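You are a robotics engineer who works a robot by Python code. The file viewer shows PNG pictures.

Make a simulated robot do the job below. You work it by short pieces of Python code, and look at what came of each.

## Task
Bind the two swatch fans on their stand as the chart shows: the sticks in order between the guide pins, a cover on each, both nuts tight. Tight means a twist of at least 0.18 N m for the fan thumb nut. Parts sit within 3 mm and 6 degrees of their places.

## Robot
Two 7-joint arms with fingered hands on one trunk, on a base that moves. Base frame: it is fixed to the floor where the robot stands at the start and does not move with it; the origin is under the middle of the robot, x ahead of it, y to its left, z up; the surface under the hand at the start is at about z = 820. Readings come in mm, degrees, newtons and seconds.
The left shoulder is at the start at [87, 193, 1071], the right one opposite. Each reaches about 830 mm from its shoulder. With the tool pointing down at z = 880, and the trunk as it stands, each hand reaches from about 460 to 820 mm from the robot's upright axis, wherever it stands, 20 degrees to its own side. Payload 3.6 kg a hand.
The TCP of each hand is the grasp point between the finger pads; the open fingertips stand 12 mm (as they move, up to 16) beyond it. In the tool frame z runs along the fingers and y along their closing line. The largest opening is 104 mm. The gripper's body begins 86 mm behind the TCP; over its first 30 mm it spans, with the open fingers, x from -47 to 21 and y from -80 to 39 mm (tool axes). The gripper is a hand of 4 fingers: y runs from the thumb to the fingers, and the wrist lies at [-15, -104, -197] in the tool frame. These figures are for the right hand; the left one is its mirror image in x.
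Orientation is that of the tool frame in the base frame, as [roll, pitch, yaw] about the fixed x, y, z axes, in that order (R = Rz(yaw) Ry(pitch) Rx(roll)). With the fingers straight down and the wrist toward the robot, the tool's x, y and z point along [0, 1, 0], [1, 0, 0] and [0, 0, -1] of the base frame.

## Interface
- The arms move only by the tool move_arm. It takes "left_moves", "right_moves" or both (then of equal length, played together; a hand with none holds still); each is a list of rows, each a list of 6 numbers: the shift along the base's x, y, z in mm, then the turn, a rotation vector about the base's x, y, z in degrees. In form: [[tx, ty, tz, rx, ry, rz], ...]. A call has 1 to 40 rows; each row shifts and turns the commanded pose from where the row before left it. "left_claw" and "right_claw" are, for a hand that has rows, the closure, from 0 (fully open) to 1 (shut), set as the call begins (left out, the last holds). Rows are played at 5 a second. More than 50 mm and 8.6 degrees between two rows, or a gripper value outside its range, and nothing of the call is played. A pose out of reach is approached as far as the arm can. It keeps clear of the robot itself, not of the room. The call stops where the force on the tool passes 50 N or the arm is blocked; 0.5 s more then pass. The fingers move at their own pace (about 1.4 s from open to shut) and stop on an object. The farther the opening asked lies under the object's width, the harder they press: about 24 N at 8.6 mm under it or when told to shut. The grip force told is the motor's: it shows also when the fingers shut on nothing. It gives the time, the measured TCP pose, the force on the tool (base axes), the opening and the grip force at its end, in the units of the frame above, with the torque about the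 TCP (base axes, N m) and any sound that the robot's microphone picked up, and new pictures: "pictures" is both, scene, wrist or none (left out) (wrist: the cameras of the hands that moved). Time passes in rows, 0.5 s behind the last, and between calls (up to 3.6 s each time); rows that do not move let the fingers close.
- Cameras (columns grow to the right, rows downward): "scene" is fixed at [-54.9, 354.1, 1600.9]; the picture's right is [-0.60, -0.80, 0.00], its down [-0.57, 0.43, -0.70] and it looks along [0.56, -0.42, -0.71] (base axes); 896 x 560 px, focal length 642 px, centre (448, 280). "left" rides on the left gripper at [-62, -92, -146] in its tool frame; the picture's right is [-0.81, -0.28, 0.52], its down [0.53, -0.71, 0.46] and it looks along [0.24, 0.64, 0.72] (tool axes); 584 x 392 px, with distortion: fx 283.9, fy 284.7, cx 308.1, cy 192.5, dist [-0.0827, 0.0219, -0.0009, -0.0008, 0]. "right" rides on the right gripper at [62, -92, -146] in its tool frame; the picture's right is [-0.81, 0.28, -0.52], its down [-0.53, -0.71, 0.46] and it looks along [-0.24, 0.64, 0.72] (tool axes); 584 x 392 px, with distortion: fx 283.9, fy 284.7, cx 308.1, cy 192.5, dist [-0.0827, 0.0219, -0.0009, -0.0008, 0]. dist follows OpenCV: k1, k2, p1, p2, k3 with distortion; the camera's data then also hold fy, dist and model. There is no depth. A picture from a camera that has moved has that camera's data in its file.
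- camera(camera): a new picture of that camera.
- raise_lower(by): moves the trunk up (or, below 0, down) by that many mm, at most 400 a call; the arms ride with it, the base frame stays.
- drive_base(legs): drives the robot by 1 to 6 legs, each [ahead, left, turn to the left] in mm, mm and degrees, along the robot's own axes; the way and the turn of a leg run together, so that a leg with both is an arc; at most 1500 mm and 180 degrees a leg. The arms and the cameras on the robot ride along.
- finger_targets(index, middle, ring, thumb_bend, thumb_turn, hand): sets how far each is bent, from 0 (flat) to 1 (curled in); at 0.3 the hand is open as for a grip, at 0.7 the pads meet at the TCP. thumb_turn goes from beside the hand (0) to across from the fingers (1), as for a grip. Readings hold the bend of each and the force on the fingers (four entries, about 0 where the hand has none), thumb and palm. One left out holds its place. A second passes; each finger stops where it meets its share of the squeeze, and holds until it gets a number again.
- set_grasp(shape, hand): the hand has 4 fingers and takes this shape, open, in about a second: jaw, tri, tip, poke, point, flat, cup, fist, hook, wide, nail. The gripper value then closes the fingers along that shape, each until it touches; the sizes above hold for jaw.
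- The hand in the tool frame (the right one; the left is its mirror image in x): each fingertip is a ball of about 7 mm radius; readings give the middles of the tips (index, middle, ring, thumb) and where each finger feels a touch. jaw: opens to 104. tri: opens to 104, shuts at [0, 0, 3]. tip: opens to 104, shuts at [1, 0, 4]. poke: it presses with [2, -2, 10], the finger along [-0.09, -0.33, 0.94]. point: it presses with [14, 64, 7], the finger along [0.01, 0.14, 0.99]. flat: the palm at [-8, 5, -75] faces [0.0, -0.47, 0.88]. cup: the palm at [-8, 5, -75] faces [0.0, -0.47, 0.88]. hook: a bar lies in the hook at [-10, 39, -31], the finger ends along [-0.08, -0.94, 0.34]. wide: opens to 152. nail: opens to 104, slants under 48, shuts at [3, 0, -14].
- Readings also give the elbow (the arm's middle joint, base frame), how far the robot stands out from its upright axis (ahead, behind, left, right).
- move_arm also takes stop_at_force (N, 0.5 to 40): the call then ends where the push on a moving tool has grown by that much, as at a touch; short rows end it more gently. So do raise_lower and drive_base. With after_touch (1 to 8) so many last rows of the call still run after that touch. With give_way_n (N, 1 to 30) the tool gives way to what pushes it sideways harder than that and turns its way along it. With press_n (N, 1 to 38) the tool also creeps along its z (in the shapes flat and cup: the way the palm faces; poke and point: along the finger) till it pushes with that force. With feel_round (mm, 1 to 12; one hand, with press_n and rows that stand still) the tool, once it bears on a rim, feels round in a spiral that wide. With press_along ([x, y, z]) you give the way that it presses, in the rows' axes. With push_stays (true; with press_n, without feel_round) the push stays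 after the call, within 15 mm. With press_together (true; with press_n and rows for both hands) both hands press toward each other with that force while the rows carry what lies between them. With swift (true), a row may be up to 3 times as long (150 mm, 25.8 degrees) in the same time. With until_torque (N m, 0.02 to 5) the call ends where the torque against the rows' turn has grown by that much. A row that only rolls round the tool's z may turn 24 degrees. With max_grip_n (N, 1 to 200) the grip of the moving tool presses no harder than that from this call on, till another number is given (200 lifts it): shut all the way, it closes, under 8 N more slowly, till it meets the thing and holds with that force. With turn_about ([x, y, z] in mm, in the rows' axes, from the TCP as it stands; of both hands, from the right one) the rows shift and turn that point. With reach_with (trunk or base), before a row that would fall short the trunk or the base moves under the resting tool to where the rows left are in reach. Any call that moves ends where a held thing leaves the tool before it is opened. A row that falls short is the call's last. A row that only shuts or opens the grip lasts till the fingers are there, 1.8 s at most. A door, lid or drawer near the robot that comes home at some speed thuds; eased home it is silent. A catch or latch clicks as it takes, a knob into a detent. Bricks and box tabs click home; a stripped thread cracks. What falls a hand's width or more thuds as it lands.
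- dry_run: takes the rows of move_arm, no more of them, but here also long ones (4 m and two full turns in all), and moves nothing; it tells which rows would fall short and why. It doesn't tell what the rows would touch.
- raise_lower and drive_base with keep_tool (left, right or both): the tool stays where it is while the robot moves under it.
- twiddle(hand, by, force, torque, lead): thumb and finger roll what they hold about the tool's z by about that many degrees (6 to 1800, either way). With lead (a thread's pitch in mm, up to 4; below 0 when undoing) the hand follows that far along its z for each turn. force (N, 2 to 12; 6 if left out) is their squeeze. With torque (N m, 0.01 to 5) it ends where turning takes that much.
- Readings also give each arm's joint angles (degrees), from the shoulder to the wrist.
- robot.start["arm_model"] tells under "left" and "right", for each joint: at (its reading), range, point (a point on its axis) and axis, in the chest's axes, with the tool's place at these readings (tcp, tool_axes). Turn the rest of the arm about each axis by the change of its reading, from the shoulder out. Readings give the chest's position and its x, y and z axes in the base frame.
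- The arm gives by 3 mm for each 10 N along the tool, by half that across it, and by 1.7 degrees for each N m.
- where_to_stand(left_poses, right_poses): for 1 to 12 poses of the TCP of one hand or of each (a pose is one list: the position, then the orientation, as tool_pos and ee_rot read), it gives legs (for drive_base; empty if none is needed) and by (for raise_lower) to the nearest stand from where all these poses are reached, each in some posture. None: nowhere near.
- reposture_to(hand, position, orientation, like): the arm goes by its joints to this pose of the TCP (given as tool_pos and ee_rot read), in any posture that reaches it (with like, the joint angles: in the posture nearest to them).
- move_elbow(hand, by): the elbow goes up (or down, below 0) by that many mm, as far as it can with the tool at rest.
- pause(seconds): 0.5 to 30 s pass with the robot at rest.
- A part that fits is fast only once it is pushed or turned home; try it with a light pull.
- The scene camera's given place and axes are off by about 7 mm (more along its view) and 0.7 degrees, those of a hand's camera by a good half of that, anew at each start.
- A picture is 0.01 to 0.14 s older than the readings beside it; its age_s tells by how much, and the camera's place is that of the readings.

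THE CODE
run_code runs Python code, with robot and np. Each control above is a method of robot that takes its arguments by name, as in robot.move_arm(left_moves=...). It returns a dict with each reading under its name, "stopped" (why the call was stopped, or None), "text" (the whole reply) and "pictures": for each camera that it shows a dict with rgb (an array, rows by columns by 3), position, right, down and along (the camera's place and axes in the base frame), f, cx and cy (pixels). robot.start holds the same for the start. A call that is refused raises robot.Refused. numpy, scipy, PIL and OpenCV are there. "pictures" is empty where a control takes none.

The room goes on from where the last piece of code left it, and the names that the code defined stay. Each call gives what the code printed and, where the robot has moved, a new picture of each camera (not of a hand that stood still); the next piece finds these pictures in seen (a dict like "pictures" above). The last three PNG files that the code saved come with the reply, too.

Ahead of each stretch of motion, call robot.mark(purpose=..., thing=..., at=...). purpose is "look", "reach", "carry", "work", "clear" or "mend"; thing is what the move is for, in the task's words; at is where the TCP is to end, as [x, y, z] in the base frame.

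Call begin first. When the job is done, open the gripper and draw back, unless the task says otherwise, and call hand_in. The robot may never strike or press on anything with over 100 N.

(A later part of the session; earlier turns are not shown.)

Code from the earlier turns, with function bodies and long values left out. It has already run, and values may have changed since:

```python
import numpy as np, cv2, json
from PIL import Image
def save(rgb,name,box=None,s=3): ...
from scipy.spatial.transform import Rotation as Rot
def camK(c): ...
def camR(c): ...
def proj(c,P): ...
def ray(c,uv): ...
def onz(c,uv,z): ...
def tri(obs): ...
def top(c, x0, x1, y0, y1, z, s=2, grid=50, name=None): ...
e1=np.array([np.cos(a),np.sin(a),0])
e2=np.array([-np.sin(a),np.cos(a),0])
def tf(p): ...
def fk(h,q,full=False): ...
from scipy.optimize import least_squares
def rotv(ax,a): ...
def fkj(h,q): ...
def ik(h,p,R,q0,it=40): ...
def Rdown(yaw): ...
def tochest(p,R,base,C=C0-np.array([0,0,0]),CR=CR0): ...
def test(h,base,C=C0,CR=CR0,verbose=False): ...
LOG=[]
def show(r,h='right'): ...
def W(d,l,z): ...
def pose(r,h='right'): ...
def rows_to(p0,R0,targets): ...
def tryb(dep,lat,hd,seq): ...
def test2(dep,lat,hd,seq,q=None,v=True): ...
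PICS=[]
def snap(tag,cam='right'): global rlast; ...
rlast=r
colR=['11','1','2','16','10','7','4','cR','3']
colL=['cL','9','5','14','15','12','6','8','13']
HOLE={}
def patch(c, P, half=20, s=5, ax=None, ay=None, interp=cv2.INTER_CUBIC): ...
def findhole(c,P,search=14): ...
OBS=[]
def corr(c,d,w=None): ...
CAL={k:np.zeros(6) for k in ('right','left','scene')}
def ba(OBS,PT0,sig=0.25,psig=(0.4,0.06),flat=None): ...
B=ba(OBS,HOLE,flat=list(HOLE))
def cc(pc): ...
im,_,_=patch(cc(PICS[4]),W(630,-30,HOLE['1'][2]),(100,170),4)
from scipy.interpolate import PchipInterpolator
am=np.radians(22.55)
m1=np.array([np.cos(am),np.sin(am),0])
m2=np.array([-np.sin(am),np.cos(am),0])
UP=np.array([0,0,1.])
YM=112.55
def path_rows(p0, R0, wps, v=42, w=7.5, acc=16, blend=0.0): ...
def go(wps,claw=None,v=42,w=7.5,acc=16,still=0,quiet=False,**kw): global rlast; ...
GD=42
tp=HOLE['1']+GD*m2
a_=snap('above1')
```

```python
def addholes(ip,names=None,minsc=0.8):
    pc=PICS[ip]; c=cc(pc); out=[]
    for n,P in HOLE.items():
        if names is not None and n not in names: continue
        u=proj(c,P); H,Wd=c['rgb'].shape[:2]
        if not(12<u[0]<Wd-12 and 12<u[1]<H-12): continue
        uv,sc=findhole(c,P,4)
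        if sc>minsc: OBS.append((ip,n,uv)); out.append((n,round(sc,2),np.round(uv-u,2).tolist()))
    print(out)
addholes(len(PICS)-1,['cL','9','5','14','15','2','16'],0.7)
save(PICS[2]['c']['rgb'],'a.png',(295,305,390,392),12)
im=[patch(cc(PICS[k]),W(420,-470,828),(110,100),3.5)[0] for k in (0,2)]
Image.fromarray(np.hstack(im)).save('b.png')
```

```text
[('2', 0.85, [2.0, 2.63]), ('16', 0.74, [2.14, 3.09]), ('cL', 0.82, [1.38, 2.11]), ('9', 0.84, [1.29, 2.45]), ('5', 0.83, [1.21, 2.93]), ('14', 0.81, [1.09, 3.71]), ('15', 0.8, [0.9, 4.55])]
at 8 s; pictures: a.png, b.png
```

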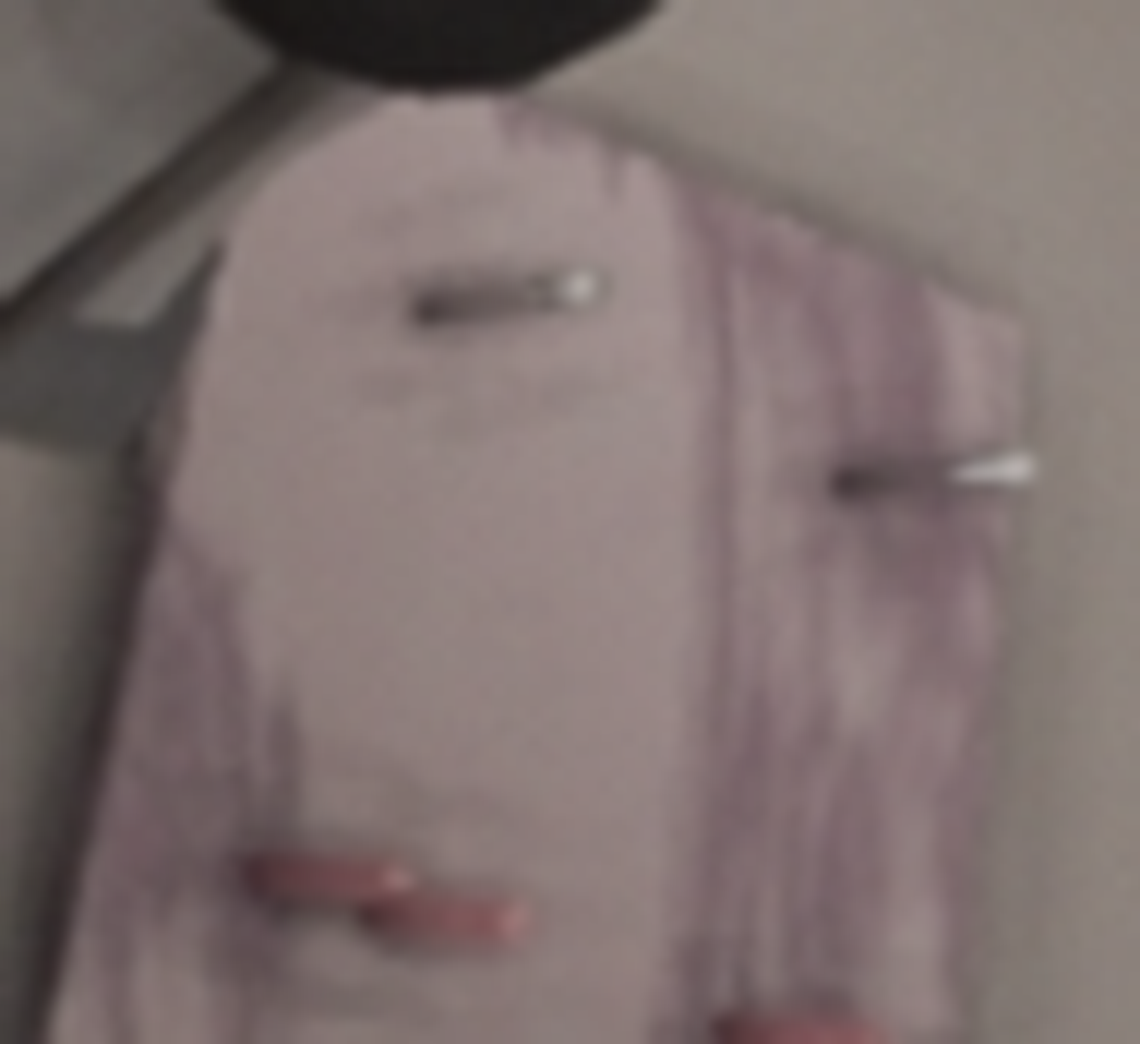

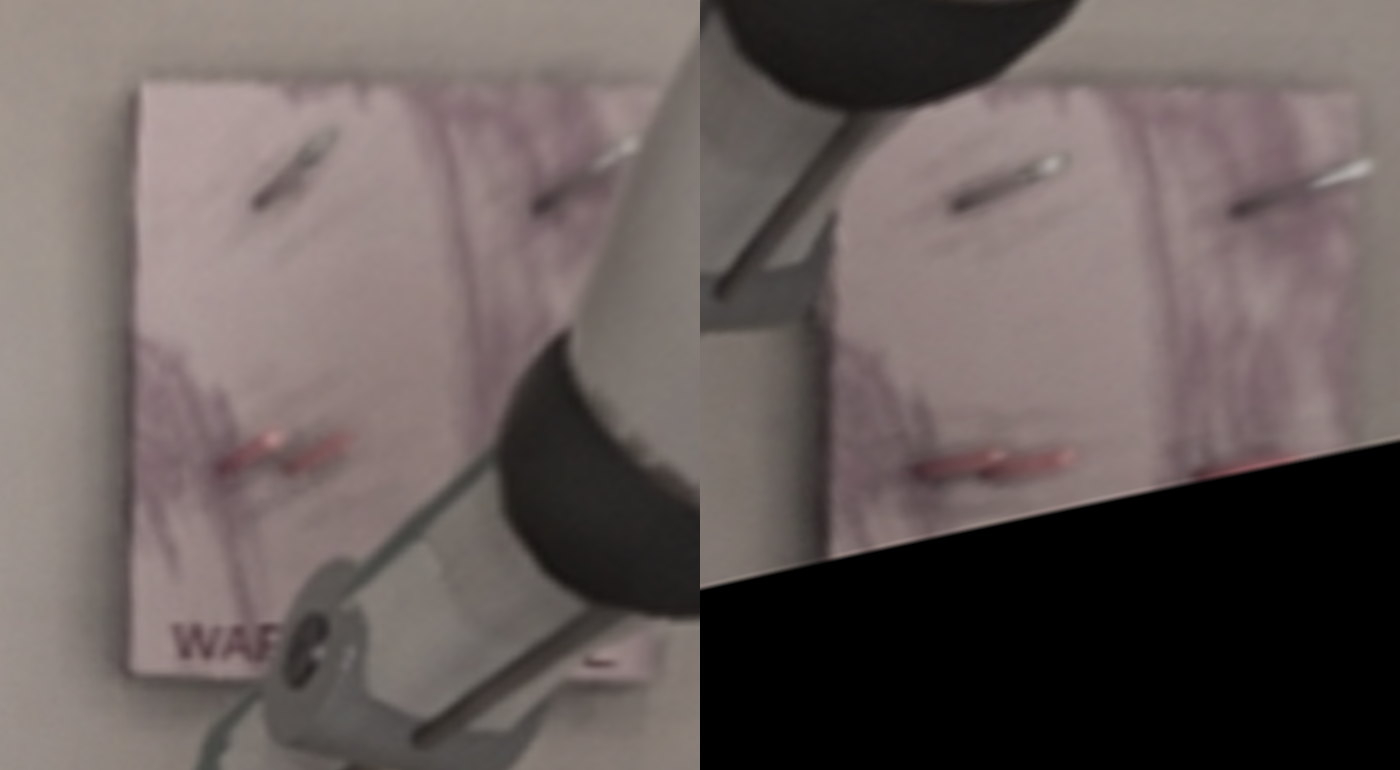

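```python
print(PICS[-1]['r'])
for pc in PICS:
    if pc['cam']=='right':
        c=pc['c']; print(pc['tag'],c['position'],np.round(pc['R'].T@(c['position']-pc['p']),2),np.round(camR(c)@pc['R'],4).ravel(),c['age_s'])
print({k:v for k,v in seen['right'].items() if k!='rgb'})
print(np.abs(seen['right']['rgb'].astype(int)-PICS[-1]['c']['rgb']).mean())
B=ba(OBS,HOLE,flat=list(HOLE))
print(B['rms']); print({k:np.round(v,2) for k,v in B['cal'].items()})
for ip,w in B['w'].items(): print(ip,np.round(w,2))
print(tf(B['P']['11']),tf(B['P']['3']))
```

```text
{'stopped': None, 'text': 'taken', 'taken': ''}
start [ 354.2 -128.4 1265.5] [  60.91  -91.39 -145.59] [-0.8093  0.2745 -0.5193 -0.5338 -0.7127  0.4551 -0.2451  0.6455  0.7233] 0.033
turned [ 376.9  -20.  1265.7] [  60.39  -91.07 -146.24] [-0.8107  0.2735 -0.5177 -0.5322 -0.7128  0.4568 -0.2441  0.6459  0.7234] 0.048
approach1 [ 485.4  156.6 1105.1] [  61.4   -91.55 -145.96] [-0.8112  0.2752 -0.516  -0.5319 -0.7138  0.4556 -0.2429  0.644   0.7254] 0.019
above1 [ 539.4  192.3 1017.2] [  60.83  -90.87 -145.68] [-0.8095  0.2764 -0.518  -0.5337 -0.7139  0.4532 -0.2445  0.6434  0.7255] 0.019
{'position': array([ 539.4,  192.3, 1017.2]), 'right': array([ 0.5683, -0.6413,  0.5156]), 'down': array([-0.4558, -0.767 , -0.4517]), 'along': array([ 0.6851,  0.0217, -0.7281]), 'f': 283.9, 'cx': 308.1, 'cy': 192.5, 'fy': 284.7, 'dist': array([-0.0827,  0.0219, -0.0009, -0.0008,  0.    ]), 'model': 'radial', 'age_s': 0.019}
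9.737448746621936
0.049430118171037686
{'right': array([ 0.78, -1.21, -1.81,  0.22,  0.2 ,  0.3 ]), 'left': array([ 3.73,  1.19, -2.97,  0.24, -0.09, -0.21]), 'scene': array([-4.93,  5.06, 19.87,  0.21,  0.2 ,  0.7 ])}
0 [-0.16  0.04  0.03  0.01  0.03 -0.01]
1 [ 0.04  0.15  0.04  0.02 -0.01  0.01]
2 [-0.14 -0.   -0.01 -0.    0.01  0.05]
3 [-0.06 -0.25 -0.04 -0.03  0.02 -0.01]
4 [ 0.17 -0.55  0.15 -0.05 -0.02 -0.04]
5 [ 0.03  0.01 -0.05 -0.    0.    0.01]
6 [ 0.12  0.64 -0.12  0.04 -0.   -0.  ]
[ 695.6 -119.7  834.3] [ 439.6 -123.7  834.3]
at 8 s; pictures: none, as the robot has not moved
```

```python
B=ba(OBS,HOLE,flat=list(HOLE),psig=(0.01,0.002),sig=0.1)
print('picture poses',B['rms'],{k:np.round(v,2) for k,v in B['cal'].items()},tf(B['P']['11']),tf(B['P']['3']))
sv=[pc['c'] for pc in PICS]
for cam in ('right','left'):
    L=[pc for pc in PICS if pc['cam']==cam]
    t=np.mean([pc['R'].T@(pc['c']['position']-pc['p']) for pc in L],0); Rm=Rot.from_matrix([camR(pc['c'])@pc['R'] for pc in L]).mean().as_matrix()
    print(cam,t,Rm)
    for pc in L:
        c=dict(pc['c']); c['position']=pc['p']+pc['R']@t; c['right'],c['down'],c['along']=Rm@pc['R'].T; pc['c']=c
B=ba(OBS,HOLE,flat=list(HOLE),psig=(0.01,0.002),sig=0.1)
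print('reading poses',B['rms'],{k:np.round(v,2) for k,v in B['cal'].items()},tf(B['P']['11']),tf(B['P']['3']))
for pc,c in zip(PICS,sv): pc['c']=c
print(robot.start['text'][-300:])
```

```text
picture poses 0.12397437223828908 {'right': array([-3.52, -4.89, -7.94,  0.13,  0.09,  0.72]), 'left': array([ 0.94,  4.71, -7.86,  0.37,  0.12,  0.01]), 'scene': array([-3.1 ,  8.38, 16.62,  0.05,  0.43,  0.97])} [ 693.  -113.4  838.9] [ 437.8 -118.7  838.8]
right [  60.8825597   -91.22014698 -145.86823619] [[-0.81017957  0.27489649 -0.51772674]
 [-0.53291023 -0.71330271  0.45519877]
 [-0.24416335  0.64469462  0.72439844]]
left [ -62.90882818  -90.98430558 -145.75484242] [[-0.81056247 -0.27586406  0.51661155]
 [ 0.53312303 -0.71269709  0.45589768]
 [ 0.24242177  0.64495107  0.724755  ]]
reading poses 0.15030341551501958 {'right': array([11.32,  0.38, -7.12,  0.57,  0.15, -0.24]), 'left': array([ 3.27, -6.97, -9.54, -0.05, -0.47, -0.64]), 'scene': array([-5.81, -2.42, 16.51,  0.16, -0.25,  0.3 ])} [ 692.4 -128.6  843.1] [ 436.5 -130.   843. ]
9.2, 112.7, -65.4, 53.9]
right_elbow: [131.5, -405.0, 1299.4]
trunk travel left (down, up): [-300.0, 236.0]
robot x, y, heading: [0.1, -2.1, -0.1]
stands out: [567.0, 284.0, 527.0, 481.0]
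chest position: [70.5, 1.3, 1082.3]
chest axes: [[0.8266, 0.0, -0.5628], [0.0, 1.0, 0.0], [0.5628, 0.0, 0.8266]]
at 8 s; pictures: none, as the robot has not moved
```

```python
L=[pc for pc in PICS if pc['cam']=='right']
MT=np.mean([pc['R'].T@(pc['c']['position']-pc['p']) for pc in L],0); MR=Rot.from_matrix([camR(pc['c'])@pc['R'] for pc in L]).mean().as_matrix()
B=ba(OBS,HOLE,flat=list(HOLE),psig=(0.4,0.08),sig=0.1); CAL.update(B['cal']); HOLE.update(B['P'])
print({k:np.round(v,2) for k,v in B['cal'].items()},np.round(B['calsd'][0],2),tf(HOLE['1']))
def toolcam(rgb):
    c=dict(PICS[0]['c']); c['rgb']=rgb; c['position']=MT; c['right'],c['down'],c['along']=MR; return corr(c,CAL['right'])
def overlay(c,polys,box,s,name):
    im=np.array(Image.fromarray(c['rgb']).crop(box).resize((int((box[2]-box[0])*s),int((box[3]-box[1])*s)),Image.BICUBIC))
    for P,col in polys:
        uv=(proj(c,np.atleast_2d(P))+.5-box[:2])*s-.5
        if len(uv)==1: cv2.circle(im,tuple(np.round(uv[0]*16).astype(int)),32,col,-1,cv2.LINE_AA,4)
        else: cv2.polylines(im,[np.round(uv*16).astype(np.int32)],False,col,1,cv2.LINE_AA,4)
    if name: Image.fromarray(im).save(name)
    return im
def circ(P,r,a=(1,0,0),b=(0,1,0),n=40):
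    t=np.linspace(0,2*np.pi,n); return np.array(P)+r*(np.cos(t)[:,None]*np.array(a)+np.sin(t)[:,None]*np.array(b))
tc=toolcam(PICS[-1]['c']['rgb']); pol=[]
for th,col in ((0,(0,255,0)),(-15,(255,255,0)),(-30,(255,0,0)),(15,(0,255,255)),(35,(255,0,255))):
    ax=np.array([-np.cos(np.radians(th)),0,np.sin(np.radians(th))])
    for d in (60,): 
        pol+= [(circ(ax*d+[0,-1,3],3,ax),col),(circ(ax*d+[0,-1,3],9.7,ax),col)]
for t in rlast['right_fingertips'][::3]:
    t=np.array(t); v=t-tc['position']; v/=np.linalg.norm(v); a=np.cross(v,[0,0,1]); a/=np.linalg.norm(a); pol.append((circ(t,7,a,np.cross(v,a)),(255,255,255)))
overlay(tc,pol,(270,200,430,330),8,'a.png');
```

```text
{'right': array([ 0.68, -1.23, -1.99,  0.16,  0.17,  0.31]), 'left': array([ 4.54,  1.3 , -3.59,  0.22,  0.06, -0.18]), 'scene': array([-3.96,  5.67, 20.52,  0.16,  0.28,  0.71])} [1.58 1.76 1.95 0.1  0.09 0.11] [ 664.1 -120.1  834.5]
at 8 s; pictures: a.png
```

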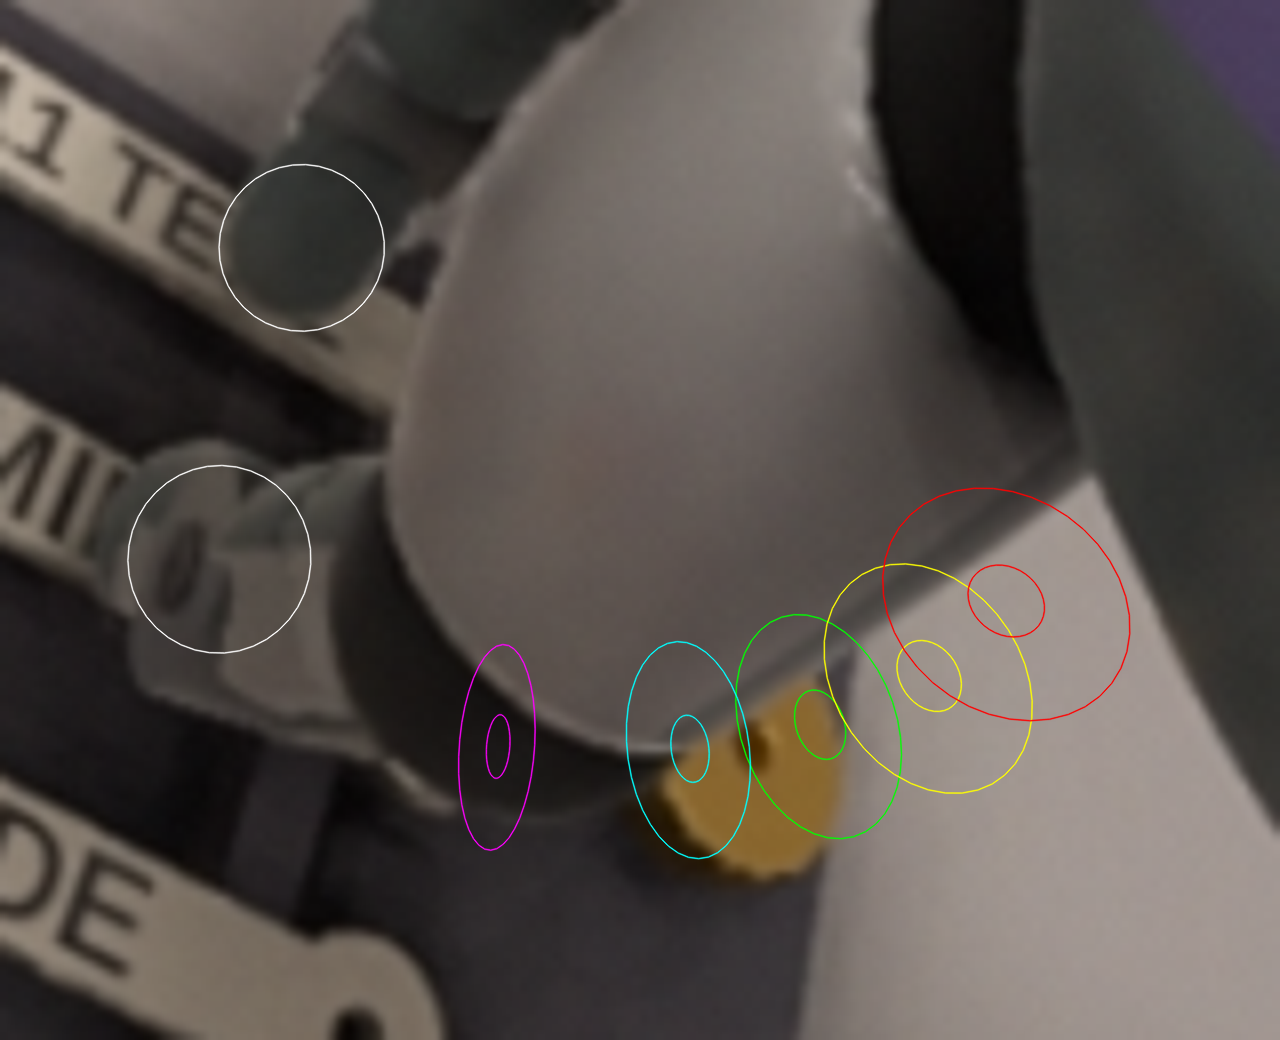

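```python
def cw(ip): return corr(PICS[ip]['c'],CAL[PICS[ip]['cam']],B['w'].get(ip))
save(PICS[6]['c']['rgb'],'a.png',(0,40,200,200),7)
save(PICS[4]['c']['rgb'],'b.png',(60,80,220,200),8)
def Rlean(yaw,th):
    # th<0: wrist leans toward the stick's hole (tool -x)
    return Rdown(yaw)@rotv([0,1,0],np.radians(-th))
print(Rlean(0,-15).T@(Rdown(0)@np.array([-1,0,0])))
def dry(seq):
    p0,R0=pose(rlast); d=robot.dry_run(right_moves=rows_to(p0,R0,seq)); return d['text'].split('\n')[0]
for th in (0,-10,-15):
    for n in ('1','3','cL','13'):
        g=HOLE[n]+60*m2
        for lat in (-444,-524):
            s=[(g+UP*40,Rlean(YM,th)),(g,Rlean(YM,th)),(g+UP*60,Rlean(YM,th)),(W(410,lat,895),Rlean(201.6,th)),(W(410,lat,838),Rlean(201.6,th)),(W(410,lat,895),Rlean(201.6,th)),(HOLE['9']+60*m2+UP*40,Rlean(YM,th))]
            print(th,n,lat,dry(s)[:170])
```

```text
[-0.96592583  0.         -0.25881905]
0 1 -444 every row is in reach
0 1 -524 every row is in reach
0 3 -444 every row is in reach
0 3 -524 every row is in reach
0 cL -444 every row is in reach
0 cL -524 every row is in reach
0 13 -444 every row is in reach
0 13 -524 every row is in reach
-10 1 -444 every row is in reach
-10 1 -524 every row is in reach
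-10 3 -444 every row is in reach
-10 3 -524 every row is in reach
-10 cL -444 every row is in reach
-10 cL -524 every row is in reach
-10 13 -444 every row is in reach
-10 13 -524 every row is in reach
-15 1 -444 every row is in reach
-15 1 -524 every row is in reach
-15 3 -444 every row is in reach
-15 3 -524 every row is in reach
-15 cL -444 every row is in reach
-15 cL -524 every row is in reach
-15 13 -444 every row is in reach
-15 13 -524 every row is in reach
at 8 s; pictures: scene, a.png, b.png
```

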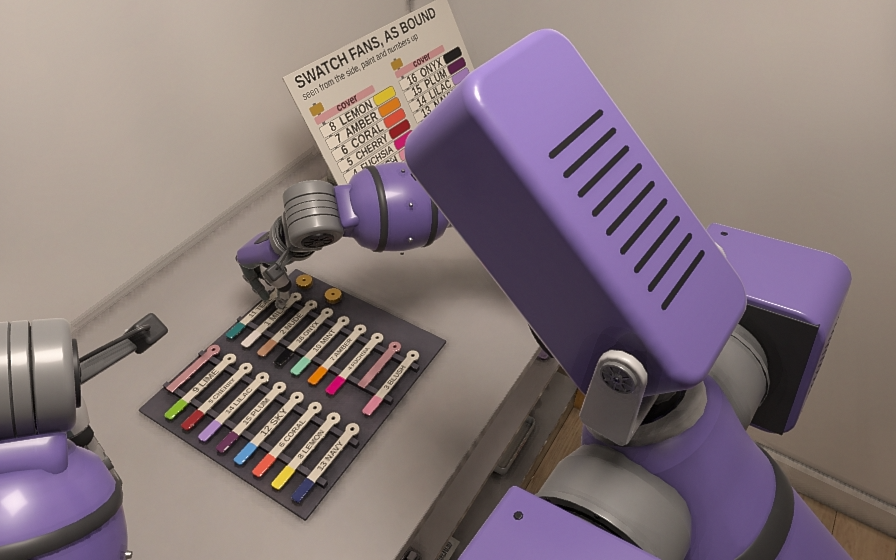

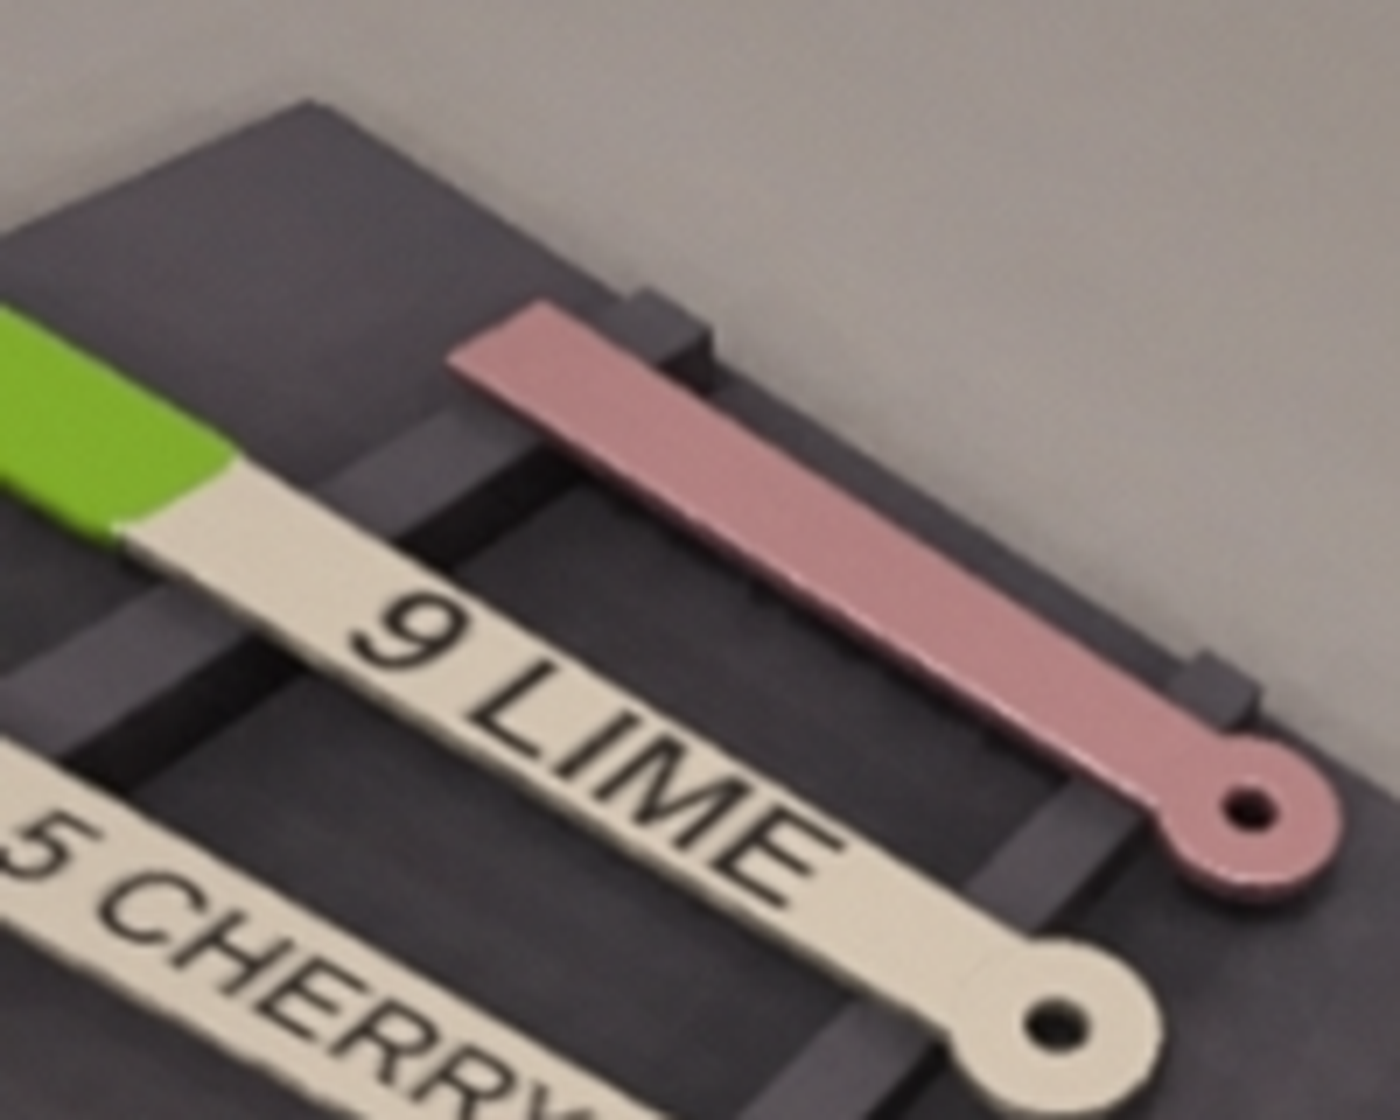

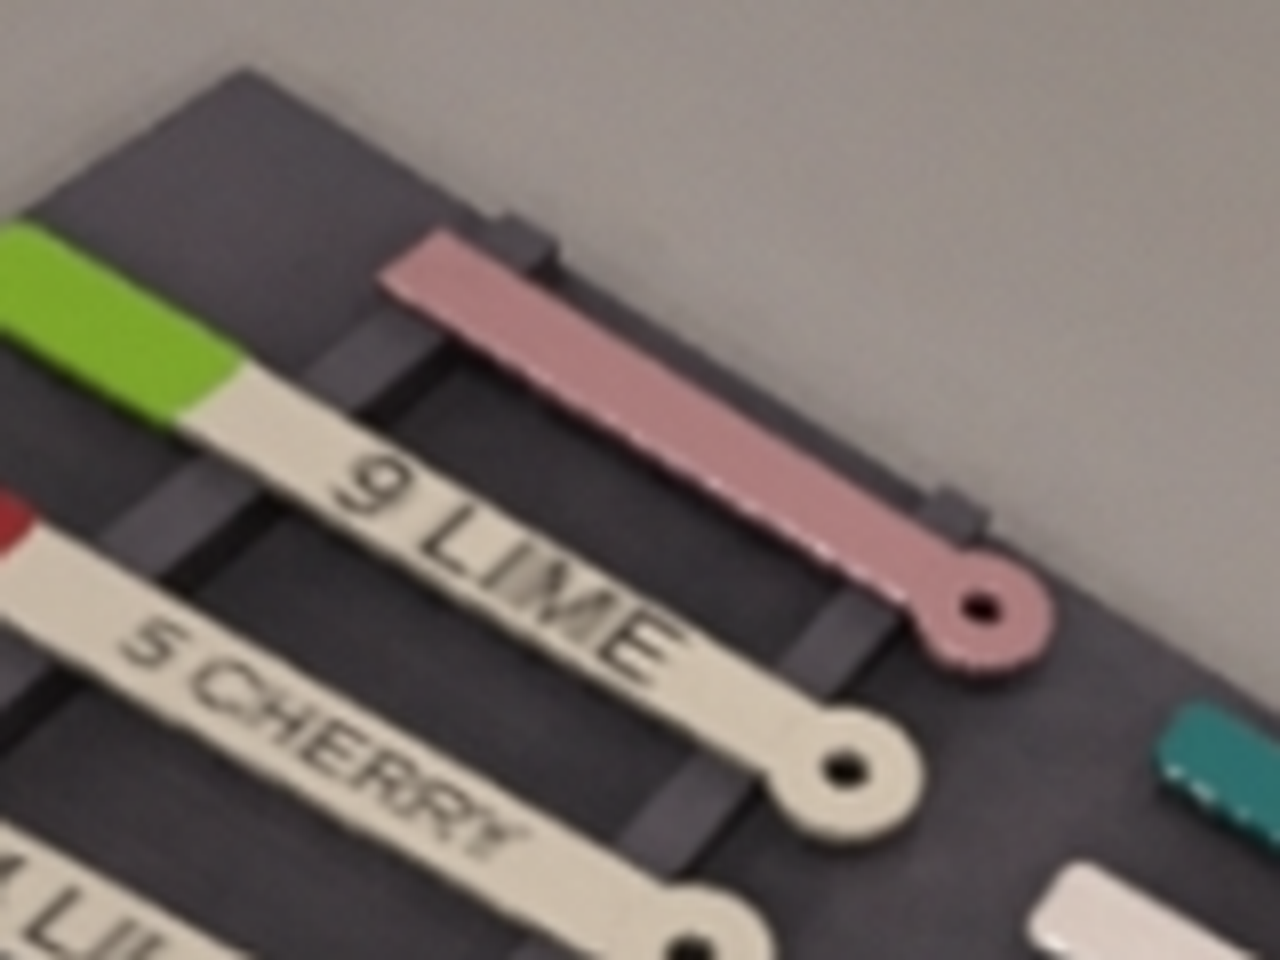

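```python
c6=cw(6); c4=cw(4)
A=lambda x,y:(x/7-.5,40+y/7-.5); Bq=lambda x,y:(60+x/8-.5,80+y/8-.5)
print('mat corner',tri([(c6,A(310,97)),(c4,Bq(245,66))]))
print('rail top',tri([(c6,A(648,286)),(c4,Bq(513,210))]))
print('rail top2',tri([(c6,A(1207,649)),(c4,Bq(950,482))]))
print('cover c',tri([(c6,A(543,297)),(c4,Bq(441,227))]),tri([(c6,A(444,359)),(c4,Bq(376,277))]))
Pt=onz(c6,A(713,333),832)
for dz in (6,7,8,9): print(dz,(proj(c6,Pt-UP*dz)+.5-[0,40])*7)
zt=HOLE['5'][2]
im,G,_=patch(c6,HOLE['5']+m2*45,(22,70),10,m1,m2); Image.fromarray(im).save('a.png')
g=im[...,0].astype(float)
prof=g[:,880:1000].mean(1); print(np.round(prof[130:320:3]))
print(np.round(g[215:225,1030:1280].mean(0)[::4]))
print(np.round(g[100:350,1145:1155].mean(1)[::4]))
```

```text
mat corner (array([607.50153389, 400.96865491, 821.62183719]), [array([ 0.02, -0.03]), array([-0.01,  0.02])])
rail top (array([619.60568914, 359.57681409, 832.62593181]), [array([ 0.1 , -0.14]), array([-0.07,  0.09])])
rail top2 (array([640.425274  , 294.61425275, 840.5379804 ]), [array([ 0.22, -0.32]), array([-0.15,  0.21])])
cover c (array([609.03641296, 358.14886545, 835.31213421]), [array([-0.03,  0.04]), array([ 0.02, -0.03])]) (array([598.34412972, 354.31583175, 834.22589654]), [array([ 0.05, -0.11]), array([-0.03,  0.07])])
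6 [714.07441537 373.71414913]
7 [714.25413252 380.33776266]
8 [714.43402323 386.91629092]
9 [714.61408263 393.45017862]
[ 57.  56.  56.  56.  55.  53.  50.  53.  73. 110. 155. 191. 209. 213. 212. 211. 210. 208. 204. 199. 196. 194. 193. 193. 192. 190. 187. 186. 187. 189. 193.
 196. 197. 197. 197. 197. 197. 197. 199. 201. 205. 209. 210. 210. 210. 211. 213. 211. 198. 170. 134. 101.  76.  60.  54.  54.  55.  56.  56.  57.  57.  58.
  58.  59.]
[210. 210. 211. 210. 210. 211. 211. 208. 207. 209. 210. 210. 210. 210. 210. 210. 210. 211. 210. 210. 211. 206. 179. 124.  76.  47.  29.  24.  25.  29.  32.
  36.  39.  41.  39.  42.  75. 136. 188. 208. 210. 210. 209. 209. 209. 209. 209. 210. 210. 211. 213. 204. 168. 110.  57.  37.  37.  46.  54.  59.  62.  64.
  66.]
[ 52.  52.  52.  51.  48.  53.  86. 147. 197. 216. 214. 210. 209. 209. 209. 210. 209. 209. 210. 212. 213. 204. 167. 113.  78.  57.  41.  33.  33.  33.  32.
  30.  28.  26.  19.  32.  88. 157. 204. 214. 211. 210. 210. 210. 210. 209. 210. 210. 210. 212. 215. 211. 170. 109.  69.  54.  52.  52.  53.  53.  54.  54.
  55.]
at 8 s; pictures: a.png
```

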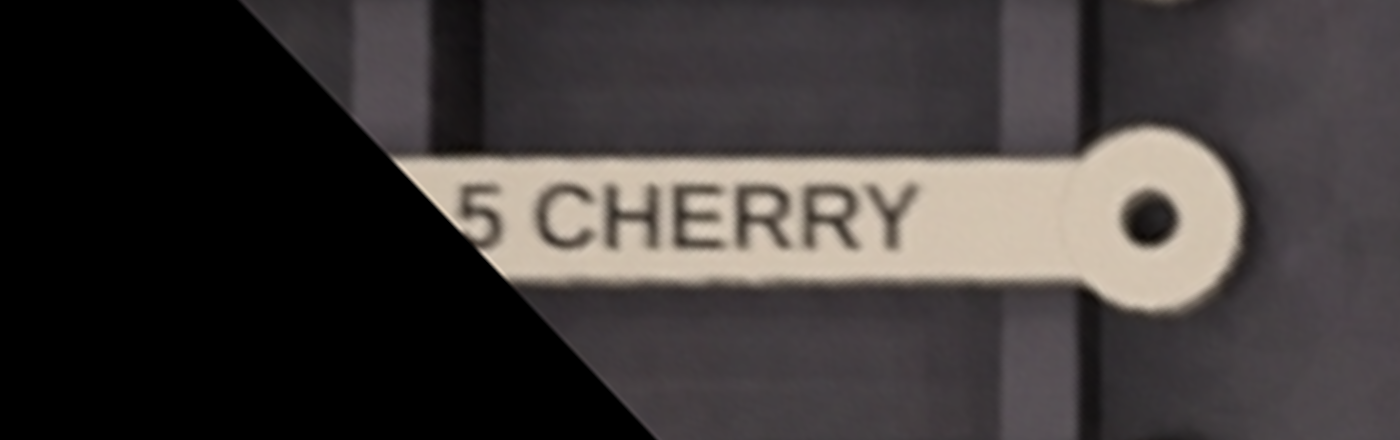

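```python
TH=-15; GD=60; PP=np.array([0.7,-1.2,2.7])
pm,Rm=pose(LOG_prev) if False else (np.array([593.4,133.5,959.3]),Rot.from_euler('xyz',[179.9,0,111.7],degrees=True).as_matrix())
CMD=[W(600,-95,960)+(tp+UP*38-pm), Rdown(YM)@pm_R.T@Rdown(111.6) if False else Rdown(YM)@Rm.T@Rdown(111.6)]
def go(wps,claw=None,v=42,w=7.5,acc=16,still=0,quiet=False,lead=0,**kw):
    global rlast
    rows=[[0.]*6]*lead+path_rows(CMD[0],CMD[1],wps,v,w,acc)+[[0.]*6]*still
    if claw is not None: kw['right_claw']=float(claw)
    r=robot.move_arm(right_moves=rows,**kw); rlast=r
    p,R=pose(r)
    if r['stopped'] is None: CMD[0]=np.array(wps[-1][0],float); CMD[1]=wps[-1][1]
    else: print('STOPPED',r['stopped']); CMD[0]=p; CMD[1]=wps[-1][1] if np.linalg.norm(Rot.from_matrix(R@wps[-1][1].T).as_rotvec(degrees=True))<1 else R
    LOG.append(dict(r={k:v_ for k,v_ in r.items() if k!='pictures'},cmd=[CMD[0].copy(),CMD[1].copy()]))
    if not quiet:
        show(r); print('  rows',len(rows),'err',np.round(p-wps[-1][0],2),np.round(Rot.from_matrix(R@wps[-1][1].T).as_rotvec(degrees=True),2),'elbow',r['right_elbow'])
    return r
_snap0=snap
def snap(tag,cam='right',n=1):
    pc=_snap0(tag,cam)
    if n>1:
        ims=[pc['c']['rgb'].astype(np.float32)]
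        for i in range(n-1): ims.append(robot.camera(camera=cam)['pictures'][cam]['rgb'].astype(np.float32))
        pc['c']=dict(pc['c']); pc['c']['rgb']=np.clip(np.mean(ims,0)+.5,0,255).astype(np.uint8)
    pc['cmd']=[CMD[0].copy(),CMD[1].copy()]; pc['tips']=np.array(rlast['right_fingertips']); pc['i']=len(PICS)-1
    return pc
PICS[6]['cmd']=[CMD[0].copy(),CMD[1].copy()]; PICS[4]['cmd']=[W(600,-95,960),Rdown(111.6)]
RP=Rlean(YM,TH)
def grip_tcp(n,dz=0): return HOLE[n]+GD*m2+UP*(-1.5+dz)-RP@PP
robot.mark(purpose='reach',thing='stick 1 MILK',at=[float(x) for x in grip_tcp('1')])
r=go([(grip_tcp('1',14),RP)],claw=0.83,v=20,w=5,acc=8)
a_=snap('pre1',n=3); save(a_['c']['rgb'],'a.png',(200,160,440,340),5.5)
```

```text
t 9.8 stop None pos [639.1, 188.2, 848.8] rot [179.9, -14.7, 112.8] F [-0.1, 0.3, 0.2] T [0.02, -0.01, 0.02] w 17.6 gf 0.1 ff [0.0, 0.1, 0.1, 0.0, 0.1, 0.0]
  tips [[1.0, 15.9, 3.8], [-9.1, -4.4, -47.9], [-25.8, -7.4, -54.4], [0.4, -17.0, 3.2]] bend [0.62, 0.93, 0.95, 0.63, 1.0] q [108.5, 23.9, -72.0, 80.4, 54.0, -64.0, 55.4]
  rows 6 err [-1.18  0.8  -0.6 ] [-0.24 -0.2   0.22] elbow [446.8, -172.9, 1000.8]
at 10 s; pictures: scene, right, a.png
```

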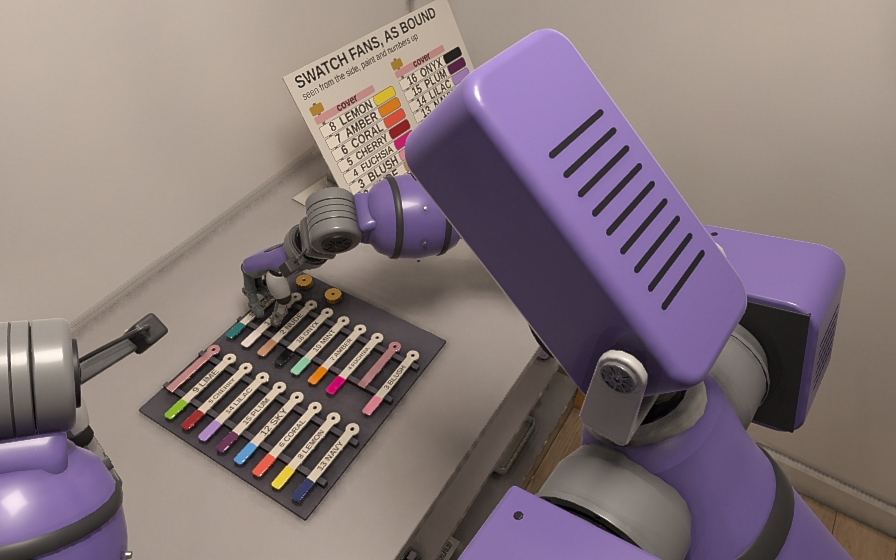

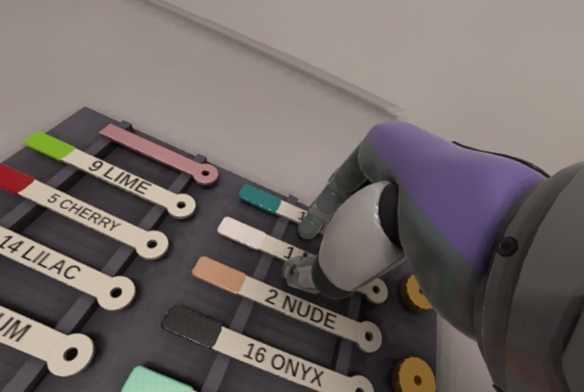

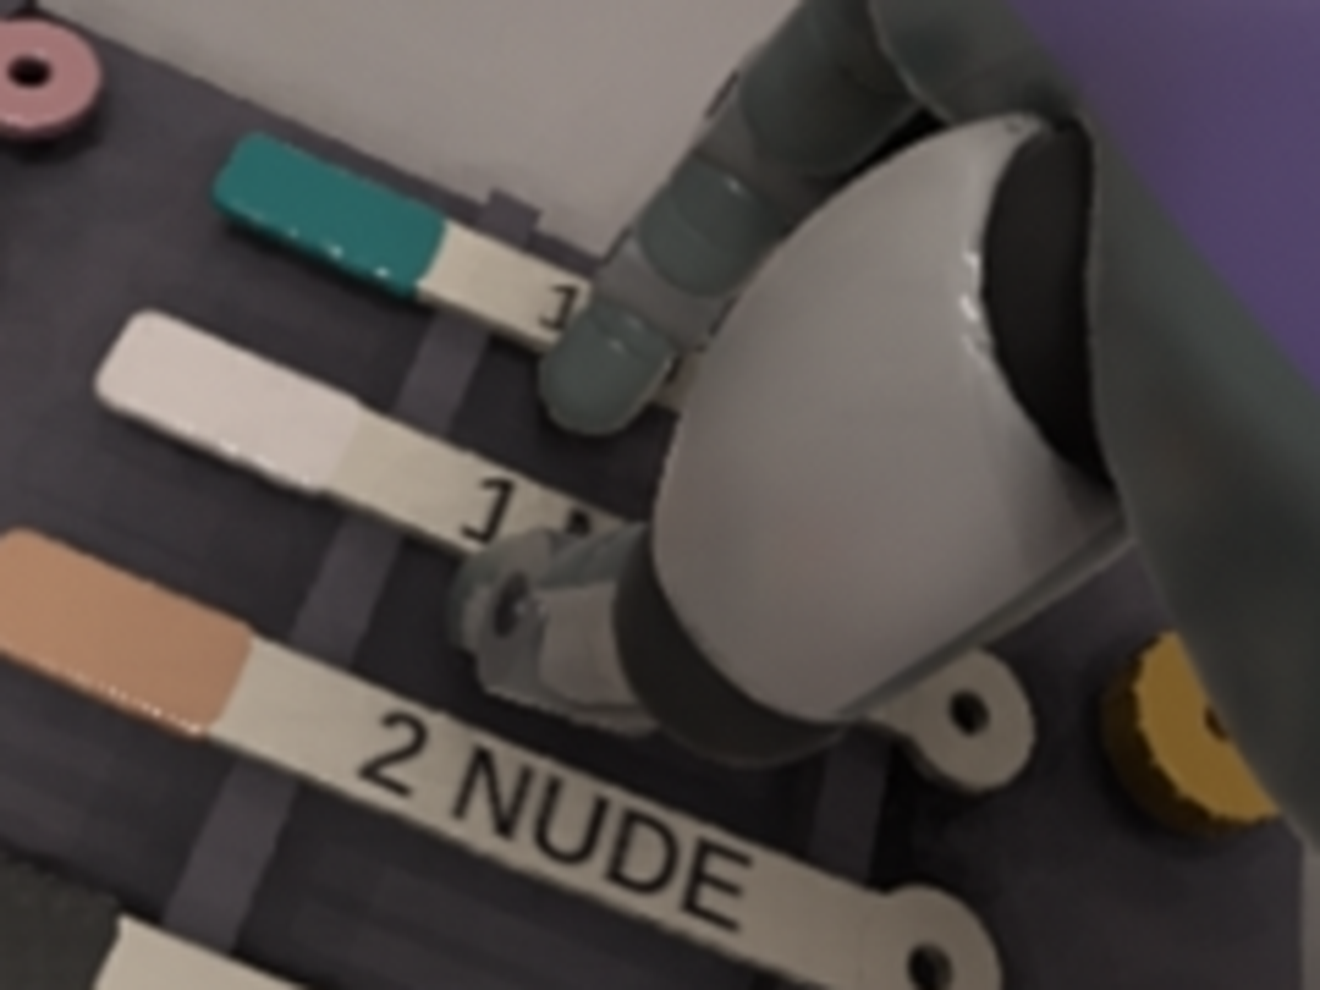

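```python
def fuse(pc,wc=1.0):
    if pc['cam']!='right' or 'c_raw' in pc: return
    c=pc['c']; pc['c_raw']=c
    Rt=camR(c).T@MR; pt=c['position']-Rt@MT
    ps=[pt,pc['p']]; Rs=[Rt,pc['R']]; ws=[1,1]
    if 'cmd' in pc and wc>0: ps.append(pc['cmd'][0]); Rs.append(pc['cmd'][1]); ws.append(wc)
    p=np.average(ps,0,ws); R=Rot.from_matrix(Rs).mean(ws).as_matrix()
    pc['srcs']=(ps,Rs); pc['pf']=p; pc['Rf']=R
    c=dict(c); c['position']=p+R@MT; c['right'],c['down'],c['along']=MR@R.T; pc['c']=c
for pc in PICS: fuse(pc)
addholes(7,['cL','9','5','14','15','2'],0.7)
B=ba(OBS,HOLE,flat=list(HOLE),psig=(0.35,0.08),sig=0.1); CAL.update(B['cal']); HOLE.update(B['P'])
print(B['rms'],{k:np.round(v,2) for k,v in B['cal'].items()},np.round(B['calsd'][0],2),tf(HOLE['1']),tf(HOLE['3']),tf(HOLE['cL']))
for ip,w in B['w'].items(): print(ip,np.round(w,2))
for pc in PICS:
    if 'srcs' in pc: print(pc['tag'],[np.round(p-pc['pf'],2) for p in pc['srcs'][0]],[np.round(Rot.from_matrix(R@pc['Rf'].T).as_rotvec(degrees=True),2) for R in pc['srcs'][1]])
print('cmd - wanted',CMD[0]-grip_tcp('1',14))
```

```text
[('2', 0.81, [-0.29, 0.06]), ('cL', 0.81, [-1.11, -0.9]), ('9', 0.84, [-1.38, -0.76]), ('5', 0.83, [-1.64, -0.6]), ('14', 0.81, [-2.08, -0.32]), ('15', 0.8, [-2.76, 0.02])]
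0.039088054958422554 {'right': array([ 2.12, -1.09, -3.77,  0.18,  0.15,  0.24]), 'left': array([ 4.39,  0.06, -5.52,  0.18,  0.02, -0.24]), 'scene': array([-3.78,  4.01, 19.92,  0.17,  0.22,  0.64])} [1.33 1.4  1.68 0.09 0.08 0.1 ] [ 662.8 -120.9  837.1] [ 438.9 -124.2  837. ] [692.7  24.3 837. ]
0 [-0.09  0.03  0.02  0.01  0.05 -0.05]
1 [ 0.07  0.16  0.05  0.04 -0.02 -0.01]
2 [-0.09  0.06  0.02  0.01 -0.03  0.04]
3 [-0.07 -0.28 -0.03 -0.04  0.03  0.  ]
4 [-0.11 -0.15  0.21  0.01  0.   -0.01]
5 [ 0.02  0.   -0.03 -0.    0.    0.01]
6 [-0.01  0.25  0.06 -0.01  0.01  0.05]
7 [ 0.29 -0.09 -0.32 -0.02 -0.02 -0.02]
start [array([-0.  , -0.09, -0.04]), array([0.  , 0.09, 0.04])] [array([-0.04, -0.03,  0.01]), array([ 0.04,  0.03, -0.01])]
turned [array([ 0.25, -0.16,  0.25]), array([-0.25,  0.16, -0.25])] [array([ 0.03, -0.04, -0.02]), array([-0.03,  0.04,  0.02])]
approach1 [array([-0.29,  0.68, -0.3 ]), array([ 0.43,  0.14, -0.2 ]), array([-0.13, -0.82,  0.5 ])] [array([0.07, 0.03, 0.03]), array([-0.01, -0.06,  0.04]), array([-0.05,  0.03, -0.06])]
above1 [array([-0.08, -0.28, -0.3 ]), array([-0.22, -0.18,  0.02]), array([0.31, 0.45, 0.28])] [array([-0.05,  0.1 ,  0.07]), array([0.05, 0.02, 0.04]), array([-0.  , -0.12, -0.11])]
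pre1 [array([ 0.37, -1.24,  1.12]), array([-0.78,  1.02, -0.86]), array([ 0.41,  0.22, -0.26])] [array([ 0.07, -0.07,  0.03]), array([-0.15, -0.07,  0.1 ]), array([ 0.08,  0.14, -0.13])]
cmd - wanted [ 0.88229546  1.22347739 -2.64542059]
at 10 s; pictures: none, as the robot has not moved
```

```python
t0=grip_tcp('1'); p0=CMD[0].copy()
tgt=np.array([t0[0],t0[1],p0[2]-3])
rows=[list(map(float,tgt-p0))+[0,0,0]]+[[0,0,-3,0,0,0]]*2+[[0,0,-1.0,0,0,0]]*12
r=robot.move_arm(right_moves=rows,stop_at_force=2.0); rlast=r; show(r); print(r['text'][:400])
```

```text
t 12.0 stop stopped in row 8 (right hand): the force on the tool changed by as much as was asked; the commanded pose now lies on the row's line, as far along as the tool got pos [639.1, 185.1, 837.9] rot [179.8, -14.7, 112.7] F [-0.3, 0.0, 0.6] T [-0.01, 0.02, 0.01] w 19.1 gf 0.1 ff [0.0, 0.0, 0.0, 0.1, 0.2, 0.1]
  tips [[1.0, 15.9, 3.8], [-9.1, -4.4, -47.9], [-25.8, -7.4, -54.4], [0.4, -17.0, 3.2]] bend [0.62, 0.93, 0.95, 0.63, 1.0] q [107.3, 24.0, -72.2, 80.3, 53.1, -63.2, 55.5]
t: 12.0
left_tool_pos: [378.2, 442.1, 1088.4]
left_ee_rot: [-180.0, -0.1, 107.0]
left_ft_force: [0.4, 0.3, 0.1]
left_wrist_torque: [0.02, -0.04, -0.01]
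left_width: 103.5
left_grasp_force: 0.1
left_shape: jaw
left_bend: [0.3, 0.3, 0.3, 0.3, 0.97]
left_finger forces: [0.1, 0.0, 0.0, 0.1, 0.0, 0.0]
left_fingertips: [[-6.1, 57.8, 3.1], [11.1, 58.9, 4.1], [28.2, 60.5, 0.2], [-0.1, -59.1, 2.3]]
left_joi
at 12 s; pictures: scene, right
```

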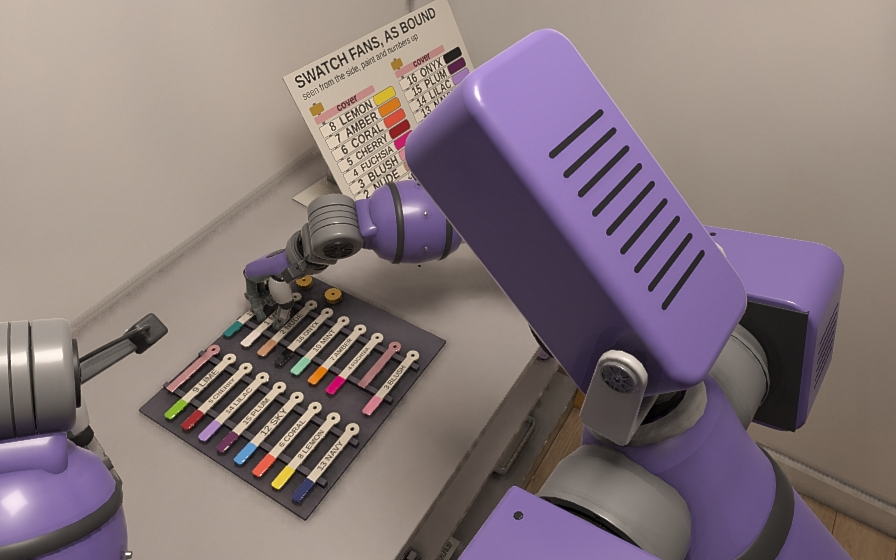

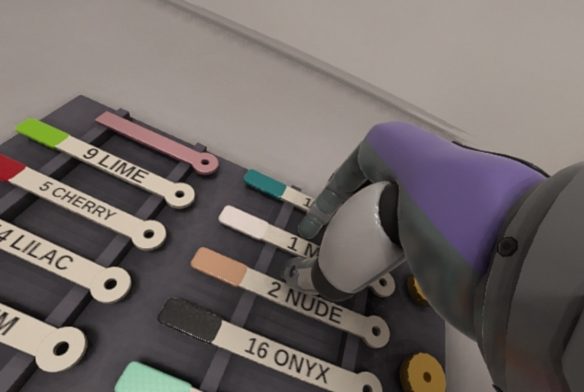

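```python
CMD[0]=np.array([tgt[0],tgt[1],837.9])
a_=snap('touch1',n=3); fuse(a_,0); save(a_['c']['rgb'],'a.png',(200,160,440,340),5.5)
b_=snap('touch1','scene',n=4); save(b_['c']['rgb'],'b.png',(205,265,345,385),10)
addholes(a_['i'],['cL','9','5','14','15'],0.7)
B=ba(OBS,HOLE,flat=list(HOLE),psig=(0.45,0.08),sig=0.1); CAL.update(B['cal']); HOLE.update(B['P'])
print(B['rms'],{k:np.round(v,2) for k,v in B['cal'].items()},B['w'][a_['i']],a_['pf'],tf(HOLE['1']))
im=[patch(cw(k),HOLE['1']+m2*50,(55,75),4.5,m1,m2)[0] for k in (7,a_['i'])]
Image.fromarray(np.hstack(im)).save('c.png')
```

```text
[('cL', 0.78, [0.22, 1.56]), ('9', 0.84, [0.12, 1.83]), ('5', 0.82, [0.06, 2.24]), ('14', 0.81, [0.03, 2.74]), ('15', 0.79, [-0.19, 3.31])]
0.0384963438427338 {'right': array([ 1.53, -1.02, -2.64,  0.18,  0.16,  0.26]), 'left': array([ 4.87,  0.52, -4.43,  0.19,  0.02, -0.22]), 'scene': array([-4.02,  4.78, 21.04,  0.16,  0.23,  0.66])} [ 0.56468061  0.66292456  0.0163914   0.03548515 -0.00962366 -0.02081913] [639.01970106 184.71544927 838.57602827] [ 663.  -120.8  836. ]
at 12 s; pictures: a.png, b.png, c.png
```

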